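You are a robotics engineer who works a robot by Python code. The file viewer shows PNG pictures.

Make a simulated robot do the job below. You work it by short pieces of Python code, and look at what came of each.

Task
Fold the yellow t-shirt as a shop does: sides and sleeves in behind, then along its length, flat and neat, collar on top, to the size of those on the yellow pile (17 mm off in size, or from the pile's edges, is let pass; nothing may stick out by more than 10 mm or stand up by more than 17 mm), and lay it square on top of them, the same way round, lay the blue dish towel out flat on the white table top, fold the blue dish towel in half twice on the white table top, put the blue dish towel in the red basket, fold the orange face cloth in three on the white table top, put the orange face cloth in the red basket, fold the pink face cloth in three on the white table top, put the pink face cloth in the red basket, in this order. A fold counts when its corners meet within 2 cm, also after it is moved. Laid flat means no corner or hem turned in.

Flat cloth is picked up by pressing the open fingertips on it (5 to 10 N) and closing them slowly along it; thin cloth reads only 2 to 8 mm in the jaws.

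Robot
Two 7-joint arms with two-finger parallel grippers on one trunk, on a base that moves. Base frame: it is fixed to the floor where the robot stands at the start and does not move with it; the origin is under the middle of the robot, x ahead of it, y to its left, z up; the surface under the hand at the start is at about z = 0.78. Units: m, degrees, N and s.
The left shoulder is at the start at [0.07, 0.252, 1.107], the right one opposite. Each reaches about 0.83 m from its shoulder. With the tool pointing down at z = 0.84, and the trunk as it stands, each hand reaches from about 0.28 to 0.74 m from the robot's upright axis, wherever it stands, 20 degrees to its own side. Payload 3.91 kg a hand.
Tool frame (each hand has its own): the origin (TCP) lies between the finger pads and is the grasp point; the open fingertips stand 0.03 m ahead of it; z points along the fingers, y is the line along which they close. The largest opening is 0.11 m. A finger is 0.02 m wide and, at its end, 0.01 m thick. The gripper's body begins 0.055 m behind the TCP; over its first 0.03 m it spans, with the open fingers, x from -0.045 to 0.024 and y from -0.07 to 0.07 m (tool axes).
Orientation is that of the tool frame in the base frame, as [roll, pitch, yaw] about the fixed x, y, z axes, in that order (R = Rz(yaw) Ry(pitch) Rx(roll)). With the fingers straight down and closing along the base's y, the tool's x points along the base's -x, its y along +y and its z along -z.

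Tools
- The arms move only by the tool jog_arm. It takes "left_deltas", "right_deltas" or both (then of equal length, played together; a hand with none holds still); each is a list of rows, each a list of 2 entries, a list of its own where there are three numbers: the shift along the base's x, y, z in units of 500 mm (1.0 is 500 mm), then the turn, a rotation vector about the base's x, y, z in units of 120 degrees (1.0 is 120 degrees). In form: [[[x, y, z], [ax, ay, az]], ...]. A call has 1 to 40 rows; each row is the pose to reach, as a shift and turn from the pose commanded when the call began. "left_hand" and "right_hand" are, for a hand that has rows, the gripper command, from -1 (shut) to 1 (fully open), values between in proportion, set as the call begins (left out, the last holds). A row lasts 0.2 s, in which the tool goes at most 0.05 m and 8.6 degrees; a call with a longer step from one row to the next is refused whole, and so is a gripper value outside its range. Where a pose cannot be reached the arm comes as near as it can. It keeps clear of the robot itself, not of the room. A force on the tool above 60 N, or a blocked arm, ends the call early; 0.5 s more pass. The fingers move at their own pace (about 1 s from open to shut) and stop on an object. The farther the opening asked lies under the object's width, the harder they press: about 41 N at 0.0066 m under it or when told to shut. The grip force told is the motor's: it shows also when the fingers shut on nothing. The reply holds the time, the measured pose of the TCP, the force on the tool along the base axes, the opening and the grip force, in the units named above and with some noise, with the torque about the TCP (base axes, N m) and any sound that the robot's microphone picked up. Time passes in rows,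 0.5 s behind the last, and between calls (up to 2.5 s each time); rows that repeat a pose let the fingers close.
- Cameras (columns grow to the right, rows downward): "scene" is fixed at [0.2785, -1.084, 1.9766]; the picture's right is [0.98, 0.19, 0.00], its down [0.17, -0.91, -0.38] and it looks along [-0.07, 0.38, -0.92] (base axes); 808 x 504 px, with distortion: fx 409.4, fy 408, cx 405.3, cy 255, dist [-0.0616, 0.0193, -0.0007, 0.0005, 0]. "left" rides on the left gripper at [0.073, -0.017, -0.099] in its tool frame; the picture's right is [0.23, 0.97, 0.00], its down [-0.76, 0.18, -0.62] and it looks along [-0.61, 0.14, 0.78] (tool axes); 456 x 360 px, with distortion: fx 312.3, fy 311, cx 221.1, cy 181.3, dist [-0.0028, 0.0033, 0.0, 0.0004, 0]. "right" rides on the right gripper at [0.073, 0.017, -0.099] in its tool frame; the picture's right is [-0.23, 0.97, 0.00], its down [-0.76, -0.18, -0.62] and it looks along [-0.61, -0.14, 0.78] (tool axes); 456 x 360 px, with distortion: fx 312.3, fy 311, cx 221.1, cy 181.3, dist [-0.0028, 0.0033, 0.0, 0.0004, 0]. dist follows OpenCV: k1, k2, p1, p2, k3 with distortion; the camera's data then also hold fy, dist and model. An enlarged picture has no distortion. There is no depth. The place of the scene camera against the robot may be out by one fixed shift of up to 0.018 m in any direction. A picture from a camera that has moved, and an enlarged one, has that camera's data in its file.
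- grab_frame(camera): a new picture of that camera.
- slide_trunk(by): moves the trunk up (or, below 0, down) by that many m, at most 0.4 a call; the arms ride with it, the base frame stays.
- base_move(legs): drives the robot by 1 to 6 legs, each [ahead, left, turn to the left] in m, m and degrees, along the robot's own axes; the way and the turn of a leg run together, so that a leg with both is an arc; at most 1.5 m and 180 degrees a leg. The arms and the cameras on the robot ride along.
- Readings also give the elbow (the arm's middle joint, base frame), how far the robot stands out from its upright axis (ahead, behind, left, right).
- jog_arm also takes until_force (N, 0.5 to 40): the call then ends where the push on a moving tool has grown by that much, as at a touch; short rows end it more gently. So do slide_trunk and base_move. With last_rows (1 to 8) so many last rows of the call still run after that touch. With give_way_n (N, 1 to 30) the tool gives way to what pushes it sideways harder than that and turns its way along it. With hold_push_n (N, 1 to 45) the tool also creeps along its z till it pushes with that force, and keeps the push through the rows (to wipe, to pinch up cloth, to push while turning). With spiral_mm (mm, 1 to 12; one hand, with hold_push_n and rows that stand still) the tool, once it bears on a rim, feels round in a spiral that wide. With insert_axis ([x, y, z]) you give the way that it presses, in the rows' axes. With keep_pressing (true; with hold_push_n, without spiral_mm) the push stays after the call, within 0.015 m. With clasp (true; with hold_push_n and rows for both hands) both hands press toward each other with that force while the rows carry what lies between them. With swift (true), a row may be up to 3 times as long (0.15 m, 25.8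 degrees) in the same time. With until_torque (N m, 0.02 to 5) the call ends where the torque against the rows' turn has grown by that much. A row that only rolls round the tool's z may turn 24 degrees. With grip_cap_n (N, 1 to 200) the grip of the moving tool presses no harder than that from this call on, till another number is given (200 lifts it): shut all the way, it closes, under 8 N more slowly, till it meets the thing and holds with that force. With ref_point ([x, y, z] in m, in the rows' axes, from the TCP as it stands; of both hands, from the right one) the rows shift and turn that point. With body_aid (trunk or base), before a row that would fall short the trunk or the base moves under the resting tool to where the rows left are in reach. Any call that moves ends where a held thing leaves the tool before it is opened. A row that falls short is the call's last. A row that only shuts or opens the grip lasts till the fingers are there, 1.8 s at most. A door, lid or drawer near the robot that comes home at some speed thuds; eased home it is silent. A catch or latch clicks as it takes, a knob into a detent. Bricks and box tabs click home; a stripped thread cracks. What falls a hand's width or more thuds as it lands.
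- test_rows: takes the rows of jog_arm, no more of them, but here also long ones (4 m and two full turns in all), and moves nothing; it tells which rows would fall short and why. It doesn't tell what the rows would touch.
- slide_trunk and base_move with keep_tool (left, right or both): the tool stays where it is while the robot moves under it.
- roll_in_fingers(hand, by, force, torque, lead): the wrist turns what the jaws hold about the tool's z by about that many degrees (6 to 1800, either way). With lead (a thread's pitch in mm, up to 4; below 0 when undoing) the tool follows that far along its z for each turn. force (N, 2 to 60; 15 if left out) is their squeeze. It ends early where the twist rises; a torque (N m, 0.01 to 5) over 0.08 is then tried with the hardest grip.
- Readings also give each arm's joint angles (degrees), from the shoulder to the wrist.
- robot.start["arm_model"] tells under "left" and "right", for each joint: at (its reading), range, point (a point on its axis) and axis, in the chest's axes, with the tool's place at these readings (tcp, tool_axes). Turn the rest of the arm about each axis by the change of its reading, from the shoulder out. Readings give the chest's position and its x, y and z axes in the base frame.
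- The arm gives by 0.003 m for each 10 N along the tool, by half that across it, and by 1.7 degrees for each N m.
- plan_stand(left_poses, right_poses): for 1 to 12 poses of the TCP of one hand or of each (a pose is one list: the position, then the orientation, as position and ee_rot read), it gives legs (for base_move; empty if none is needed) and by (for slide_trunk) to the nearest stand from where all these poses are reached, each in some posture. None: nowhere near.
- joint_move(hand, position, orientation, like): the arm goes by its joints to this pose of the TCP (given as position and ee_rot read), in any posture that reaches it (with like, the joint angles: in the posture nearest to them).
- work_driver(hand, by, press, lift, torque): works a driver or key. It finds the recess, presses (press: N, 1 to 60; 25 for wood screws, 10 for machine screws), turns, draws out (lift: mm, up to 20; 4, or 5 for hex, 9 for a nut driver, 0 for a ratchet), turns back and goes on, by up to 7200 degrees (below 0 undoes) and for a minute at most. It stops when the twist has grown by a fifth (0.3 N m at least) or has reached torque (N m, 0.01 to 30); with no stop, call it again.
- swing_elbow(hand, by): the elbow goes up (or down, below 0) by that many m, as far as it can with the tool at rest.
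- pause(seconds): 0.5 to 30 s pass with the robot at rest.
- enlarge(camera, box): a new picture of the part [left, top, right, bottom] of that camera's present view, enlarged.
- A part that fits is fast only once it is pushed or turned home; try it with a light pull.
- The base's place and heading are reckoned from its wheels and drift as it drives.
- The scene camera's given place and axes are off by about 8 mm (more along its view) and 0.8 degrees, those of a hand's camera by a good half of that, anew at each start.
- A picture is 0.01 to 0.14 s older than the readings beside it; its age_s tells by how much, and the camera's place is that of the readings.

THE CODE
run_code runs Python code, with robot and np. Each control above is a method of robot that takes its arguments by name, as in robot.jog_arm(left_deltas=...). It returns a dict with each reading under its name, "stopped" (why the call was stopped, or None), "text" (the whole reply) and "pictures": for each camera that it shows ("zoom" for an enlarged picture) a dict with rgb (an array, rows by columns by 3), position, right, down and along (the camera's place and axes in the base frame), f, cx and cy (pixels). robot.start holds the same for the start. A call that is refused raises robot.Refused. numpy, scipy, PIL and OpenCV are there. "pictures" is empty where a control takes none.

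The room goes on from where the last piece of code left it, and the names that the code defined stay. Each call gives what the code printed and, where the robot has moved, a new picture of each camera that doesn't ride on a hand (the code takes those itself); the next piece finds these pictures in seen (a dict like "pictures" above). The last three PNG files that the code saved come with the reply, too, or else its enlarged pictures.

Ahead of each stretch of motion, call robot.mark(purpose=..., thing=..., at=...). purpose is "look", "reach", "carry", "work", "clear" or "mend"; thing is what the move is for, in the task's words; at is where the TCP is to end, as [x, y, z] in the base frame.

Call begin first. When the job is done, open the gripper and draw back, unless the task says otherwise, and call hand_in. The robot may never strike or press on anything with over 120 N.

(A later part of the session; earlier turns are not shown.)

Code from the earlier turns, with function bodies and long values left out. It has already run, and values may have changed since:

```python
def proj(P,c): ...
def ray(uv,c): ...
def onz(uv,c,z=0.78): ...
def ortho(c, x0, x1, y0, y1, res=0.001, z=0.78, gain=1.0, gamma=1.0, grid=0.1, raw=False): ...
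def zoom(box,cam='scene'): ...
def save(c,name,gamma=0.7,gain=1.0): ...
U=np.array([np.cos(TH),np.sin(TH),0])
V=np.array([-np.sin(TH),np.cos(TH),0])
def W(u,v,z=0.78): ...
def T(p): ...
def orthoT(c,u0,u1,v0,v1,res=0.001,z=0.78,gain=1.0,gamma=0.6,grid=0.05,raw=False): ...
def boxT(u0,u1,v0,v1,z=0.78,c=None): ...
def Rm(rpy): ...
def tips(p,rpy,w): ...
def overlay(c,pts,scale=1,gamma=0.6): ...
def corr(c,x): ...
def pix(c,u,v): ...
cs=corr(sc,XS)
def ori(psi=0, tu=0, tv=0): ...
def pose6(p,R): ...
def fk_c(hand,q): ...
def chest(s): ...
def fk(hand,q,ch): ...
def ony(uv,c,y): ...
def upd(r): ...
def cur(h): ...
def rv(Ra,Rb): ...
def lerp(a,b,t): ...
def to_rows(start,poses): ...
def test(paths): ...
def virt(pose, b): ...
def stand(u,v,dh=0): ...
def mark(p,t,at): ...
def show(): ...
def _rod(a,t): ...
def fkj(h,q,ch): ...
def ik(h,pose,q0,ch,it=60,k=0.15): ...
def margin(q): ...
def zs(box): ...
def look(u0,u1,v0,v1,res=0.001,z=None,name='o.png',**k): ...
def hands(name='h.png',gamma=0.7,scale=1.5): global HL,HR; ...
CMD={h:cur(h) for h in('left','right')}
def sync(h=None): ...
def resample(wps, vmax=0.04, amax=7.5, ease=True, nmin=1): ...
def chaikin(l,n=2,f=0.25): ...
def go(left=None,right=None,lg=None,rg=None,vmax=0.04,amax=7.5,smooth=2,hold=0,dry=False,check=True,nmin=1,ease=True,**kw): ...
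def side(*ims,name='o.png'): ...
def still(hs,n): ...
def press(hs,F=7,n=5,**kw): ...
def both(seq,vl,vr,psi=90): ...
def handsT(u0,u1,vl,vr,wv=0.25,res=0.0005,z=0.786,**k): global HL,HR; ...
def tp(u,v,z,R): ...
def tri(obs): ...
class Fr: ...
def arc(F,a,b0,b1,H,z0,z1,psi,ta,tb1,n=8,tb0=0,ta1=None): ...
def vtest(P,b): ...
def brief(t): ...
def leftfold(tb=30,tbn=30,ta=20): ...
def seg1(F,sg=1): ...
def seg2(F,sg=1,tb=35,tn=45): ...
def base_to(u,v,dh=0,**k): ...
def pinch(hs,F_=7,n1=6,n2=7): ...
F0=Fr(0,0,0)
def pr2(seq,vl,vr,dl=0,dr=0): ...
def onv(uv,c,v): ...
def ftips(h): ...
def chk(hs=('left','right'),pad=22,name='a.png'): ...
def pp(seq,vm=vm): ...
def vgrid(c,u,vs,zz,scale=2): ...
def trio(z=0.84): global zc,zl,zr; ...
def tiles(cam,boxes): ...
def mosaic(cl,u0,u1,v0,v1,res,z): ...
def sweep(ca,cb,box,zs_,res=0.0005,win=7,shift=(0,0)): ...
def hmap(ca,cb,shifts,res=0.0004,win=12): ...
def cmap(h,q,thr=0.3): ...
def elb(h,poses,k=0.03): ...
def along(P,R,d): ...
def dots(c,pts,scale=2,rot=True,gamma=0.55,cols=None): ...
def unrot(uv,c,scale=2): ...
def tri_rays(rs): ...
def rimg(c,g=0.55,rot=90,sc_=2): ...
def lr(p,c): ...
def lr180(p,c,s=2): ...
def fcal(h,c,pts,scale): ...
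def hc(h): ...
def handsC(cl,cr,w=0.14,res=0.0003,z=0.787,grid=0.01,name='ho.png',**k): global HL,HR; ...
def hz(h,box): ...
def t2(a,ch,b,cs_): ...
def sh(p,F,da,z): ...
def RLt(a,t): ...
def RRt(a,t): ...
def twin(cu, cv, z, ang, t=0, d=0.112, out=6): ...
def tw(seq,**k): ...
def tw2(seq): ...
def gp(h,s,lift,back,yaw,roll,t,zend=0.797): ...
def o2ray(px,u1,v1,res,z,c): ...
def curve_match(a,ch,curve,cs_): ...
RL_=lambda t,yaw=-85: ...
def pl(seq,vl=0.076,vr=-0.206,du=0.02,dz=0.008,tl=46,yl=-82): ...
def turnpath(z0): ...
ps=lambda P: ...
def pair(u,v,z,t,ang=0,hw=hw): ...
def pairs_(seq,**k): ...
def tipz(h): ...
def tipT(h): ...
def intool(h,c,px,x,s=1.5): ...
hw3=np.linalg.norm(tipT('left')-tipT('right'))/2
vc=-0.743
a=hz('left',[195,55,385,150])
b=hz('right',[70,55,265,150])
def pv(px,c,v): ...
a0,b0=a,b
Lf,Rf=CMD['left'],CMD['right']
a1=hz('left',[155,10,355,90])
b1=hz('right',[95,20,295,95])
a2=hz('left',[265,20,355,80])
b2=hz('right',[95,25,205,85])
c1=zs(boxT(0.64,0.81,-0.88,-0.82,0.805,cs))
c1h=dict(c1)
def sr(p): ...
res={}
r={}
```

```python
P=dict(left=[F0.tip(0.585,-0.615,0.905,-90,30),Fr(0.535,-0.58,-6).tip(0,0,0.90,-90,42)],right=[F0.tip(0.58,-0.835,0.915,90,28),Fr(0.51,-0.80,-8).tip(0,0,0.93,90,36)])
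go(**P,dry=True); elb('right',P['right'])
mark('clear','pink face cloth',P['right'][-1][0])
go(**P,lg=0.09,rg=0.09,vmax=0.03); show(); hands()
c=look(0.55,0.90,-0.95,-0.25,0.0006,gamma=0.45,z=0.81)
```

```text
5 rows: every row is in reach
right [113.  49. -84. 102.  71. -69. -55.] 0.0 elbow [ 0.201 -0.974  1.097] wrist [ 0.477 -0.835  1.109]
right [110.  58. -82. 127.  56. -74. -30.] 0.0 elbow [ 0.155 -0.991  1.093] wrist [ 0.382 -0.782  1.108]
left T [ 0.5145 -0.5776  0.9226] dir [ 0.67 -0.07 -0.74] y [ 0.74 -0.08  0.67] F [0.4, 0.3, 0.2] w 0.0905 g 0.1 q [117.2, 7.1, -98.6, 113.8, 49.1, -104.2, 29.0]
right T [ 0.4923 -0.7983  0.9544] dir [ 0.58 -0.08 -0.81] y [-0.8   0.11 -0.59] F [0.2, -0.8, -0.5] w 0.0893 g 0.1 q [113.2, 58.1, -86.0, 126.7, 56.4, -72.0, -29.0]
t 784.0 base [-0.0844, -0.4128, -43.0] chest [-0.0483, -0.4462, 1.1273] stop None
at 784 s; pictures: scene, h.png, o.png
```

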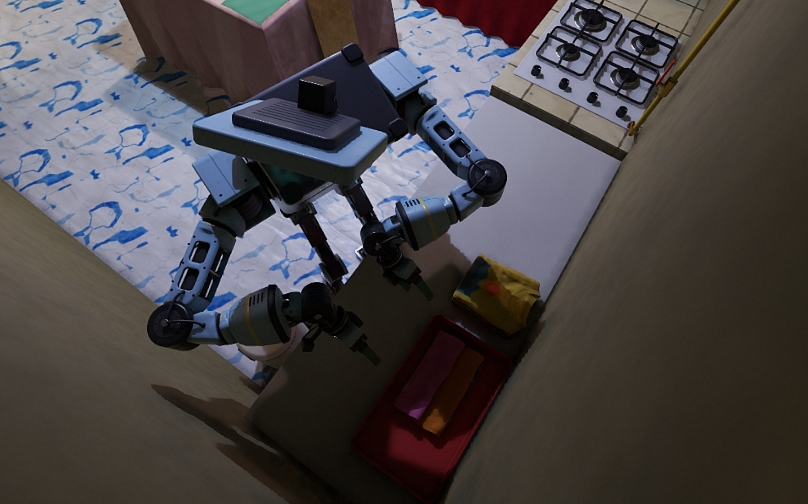

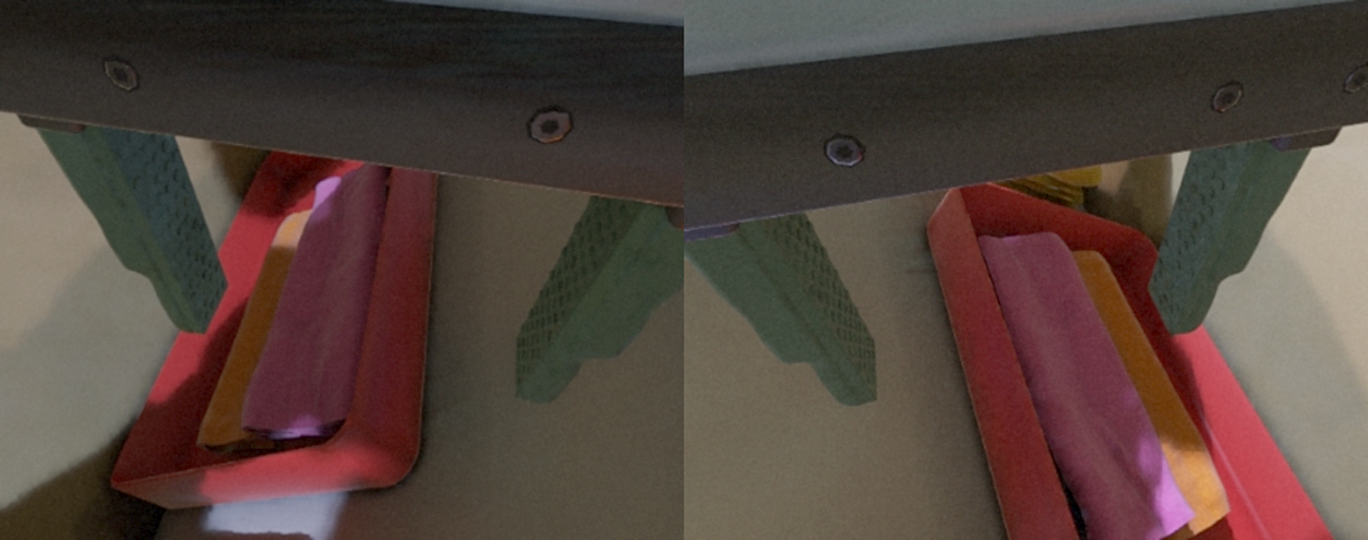

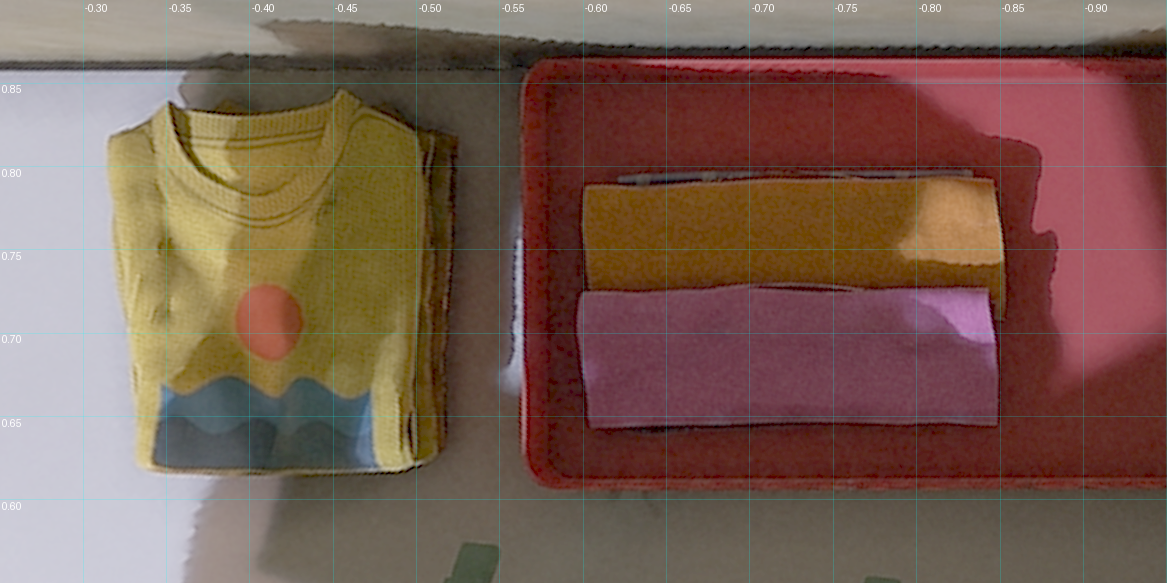

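```python
cT=zs(boxT(0.58,0.88,-0.56,-0.27,0.81,cs))
side(orthoT(cT,0.58,0.88,-0.56,-0.27,0.0004,0.825,gamma=0.45,grid=0.02),rimg(cT,0.45,0,1))
c2=zs(boxT(0.62,0.68,-0.70,-0.59,0.795,cs)); a3=hz('left',[215,40,335,110])
side(rimg(c2,0.3,0,1),rimg(a3,0.3,180,2),name='s.png')
```

```text
at 784 s; pictures: o.png, s.png
```

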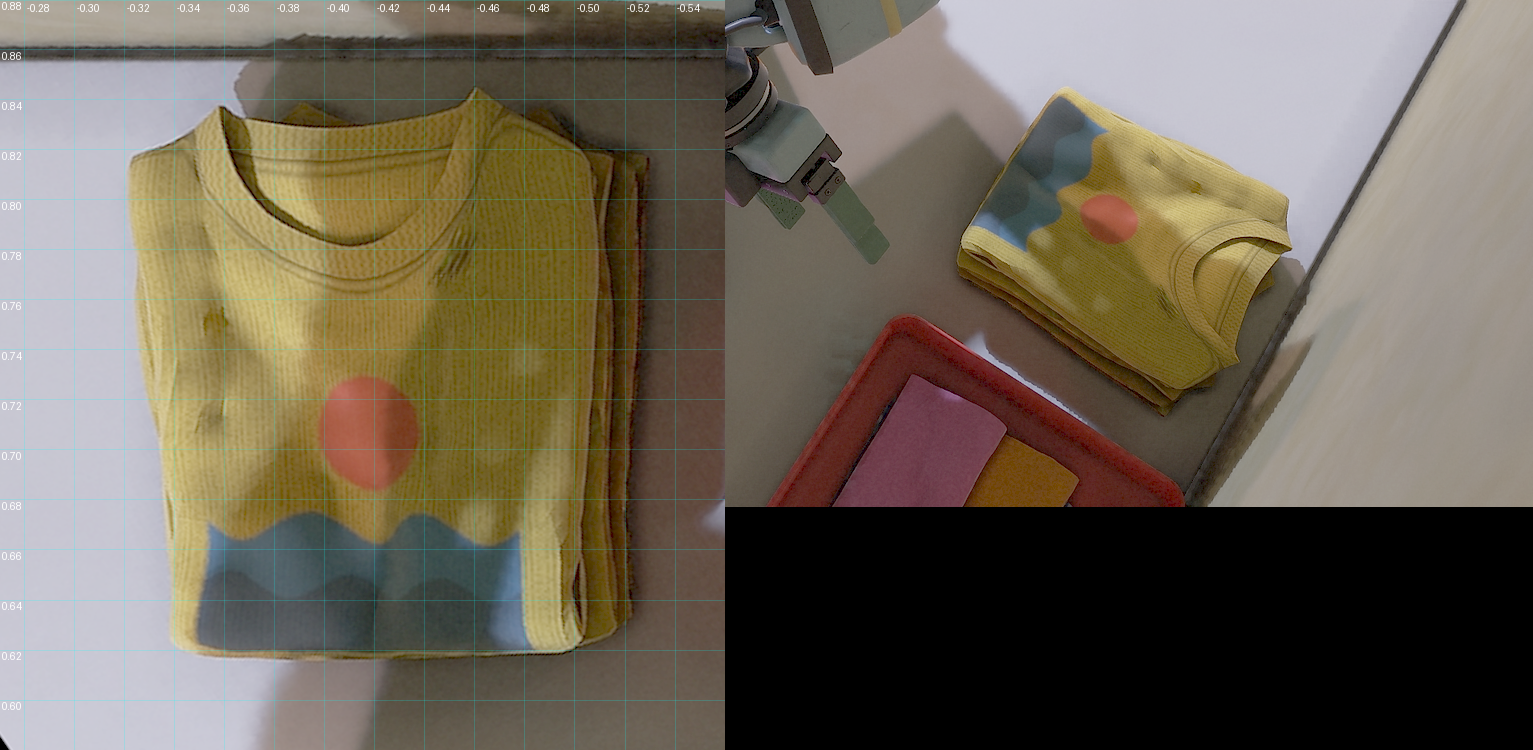

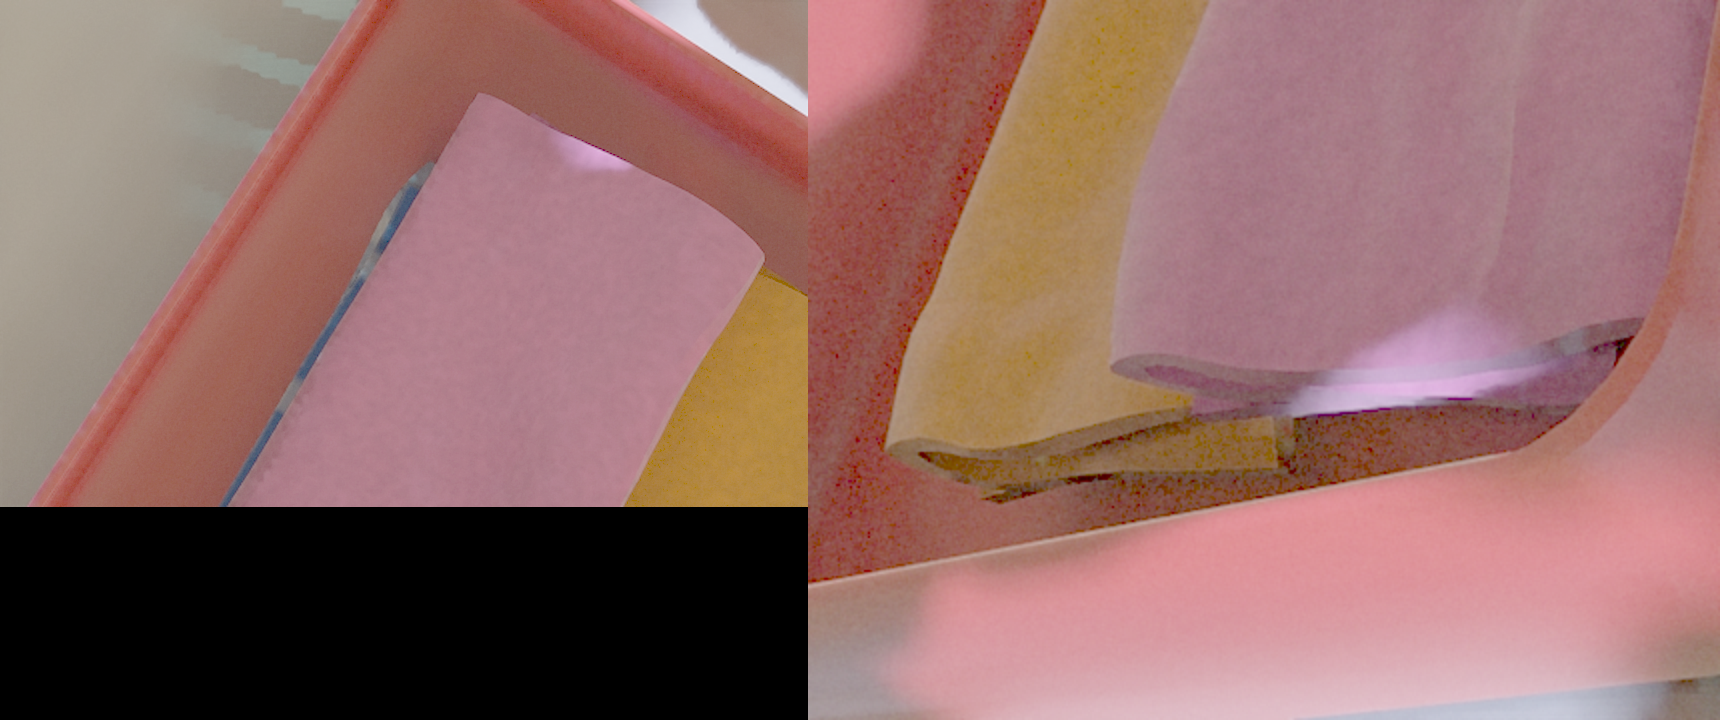

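```python
from PIL import Image
r = robot.grab_frame(camera="scene")
p = r["pictures"]["scene"]
Image.fromarray(np.asarray(p["rgb"]).astype(np.uint8)).resize((1616,1008), Image.LANCZOS).save("final_scene.png")
ims=[]
for c in ("left","right"):
    q = robot.grab_frame(camera=c)["pictures"][c]
    ims.append(np.asarray(q["rgb"]).astype(np.uint8))
Image.fromarray(np.hstack(ims)).resize((1824,720), Image.LANCZOS).save("final_hands.png")
print(r["text"][:1500])
```

```text
taken
at 784 s; pictures: final_scene.png, final_hands.png
```

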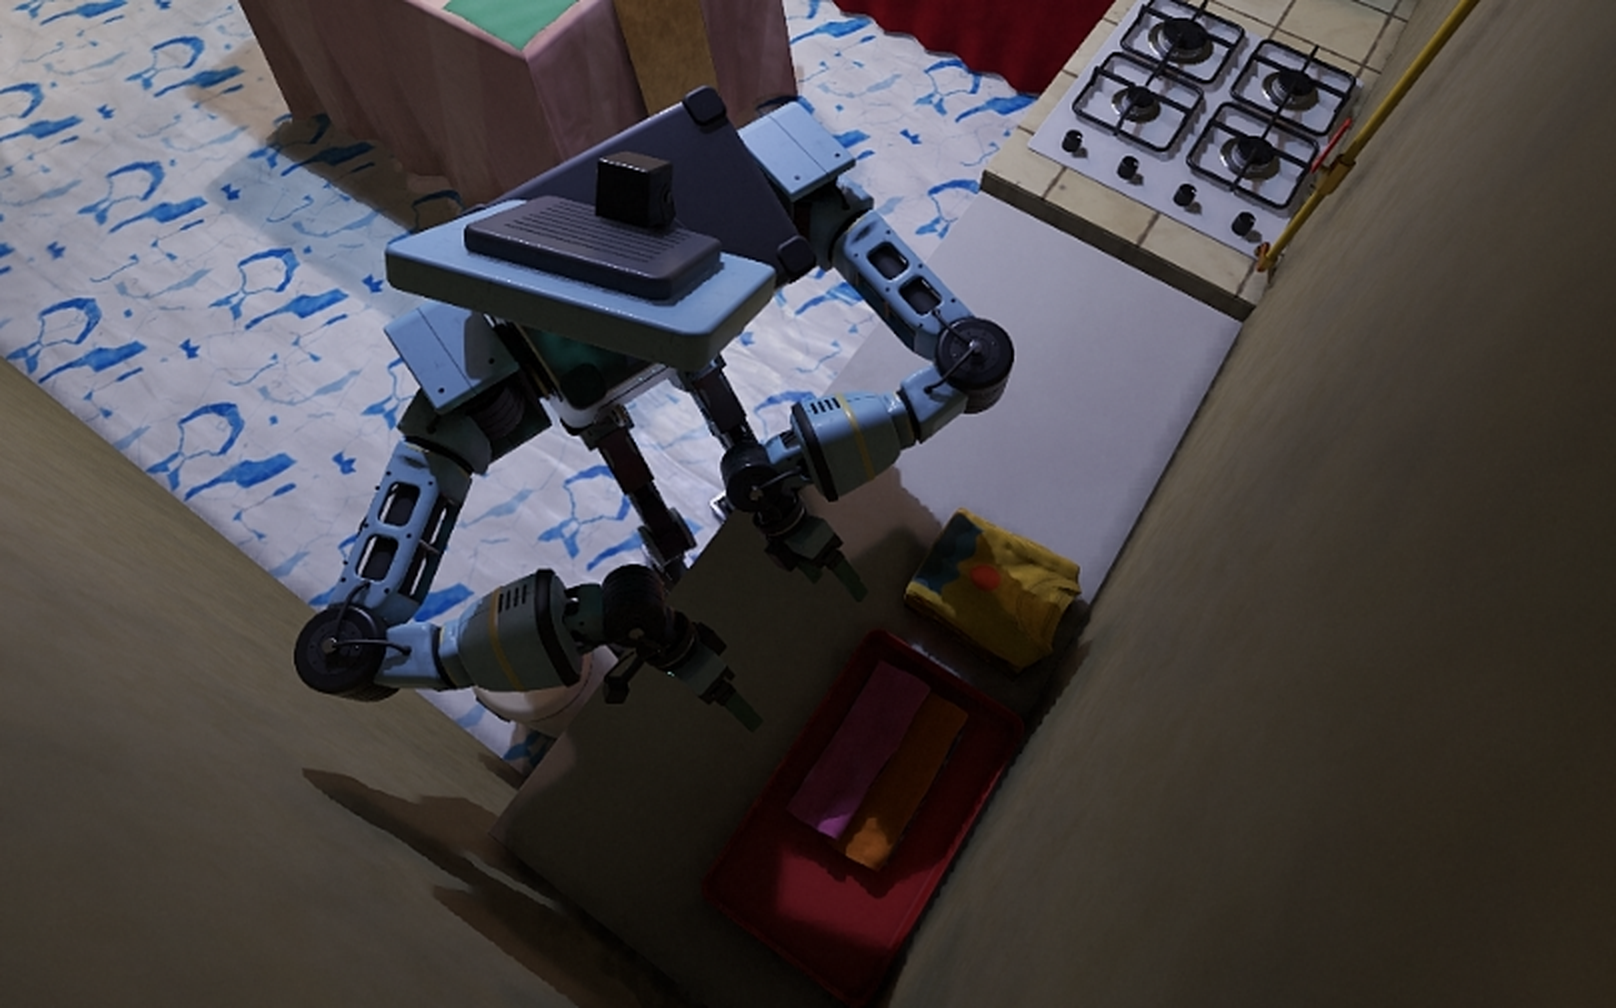

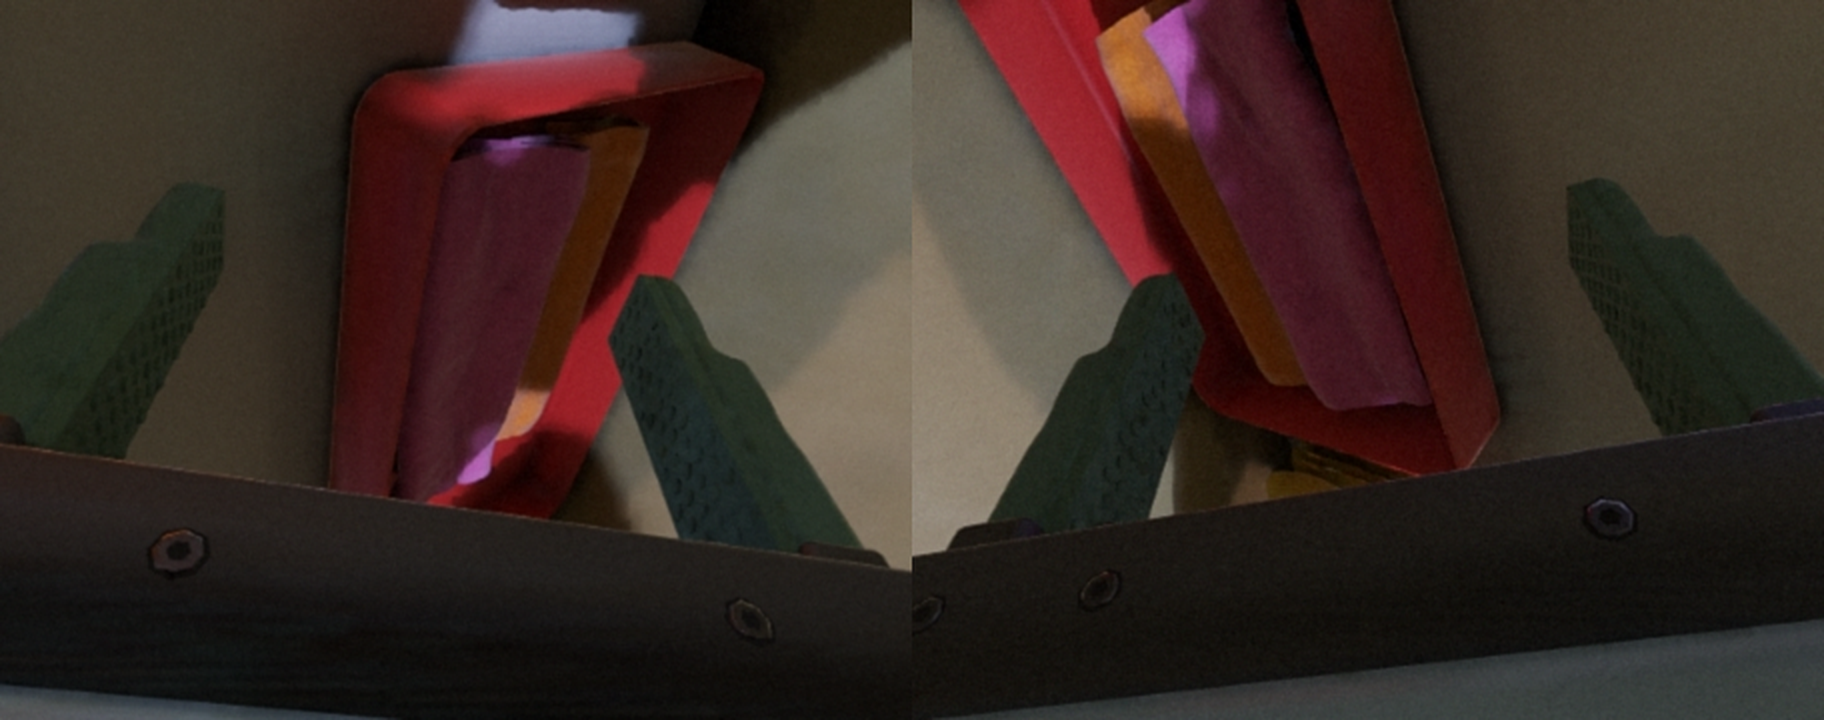

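Request:
hand_in()

```text
Handed in.
```

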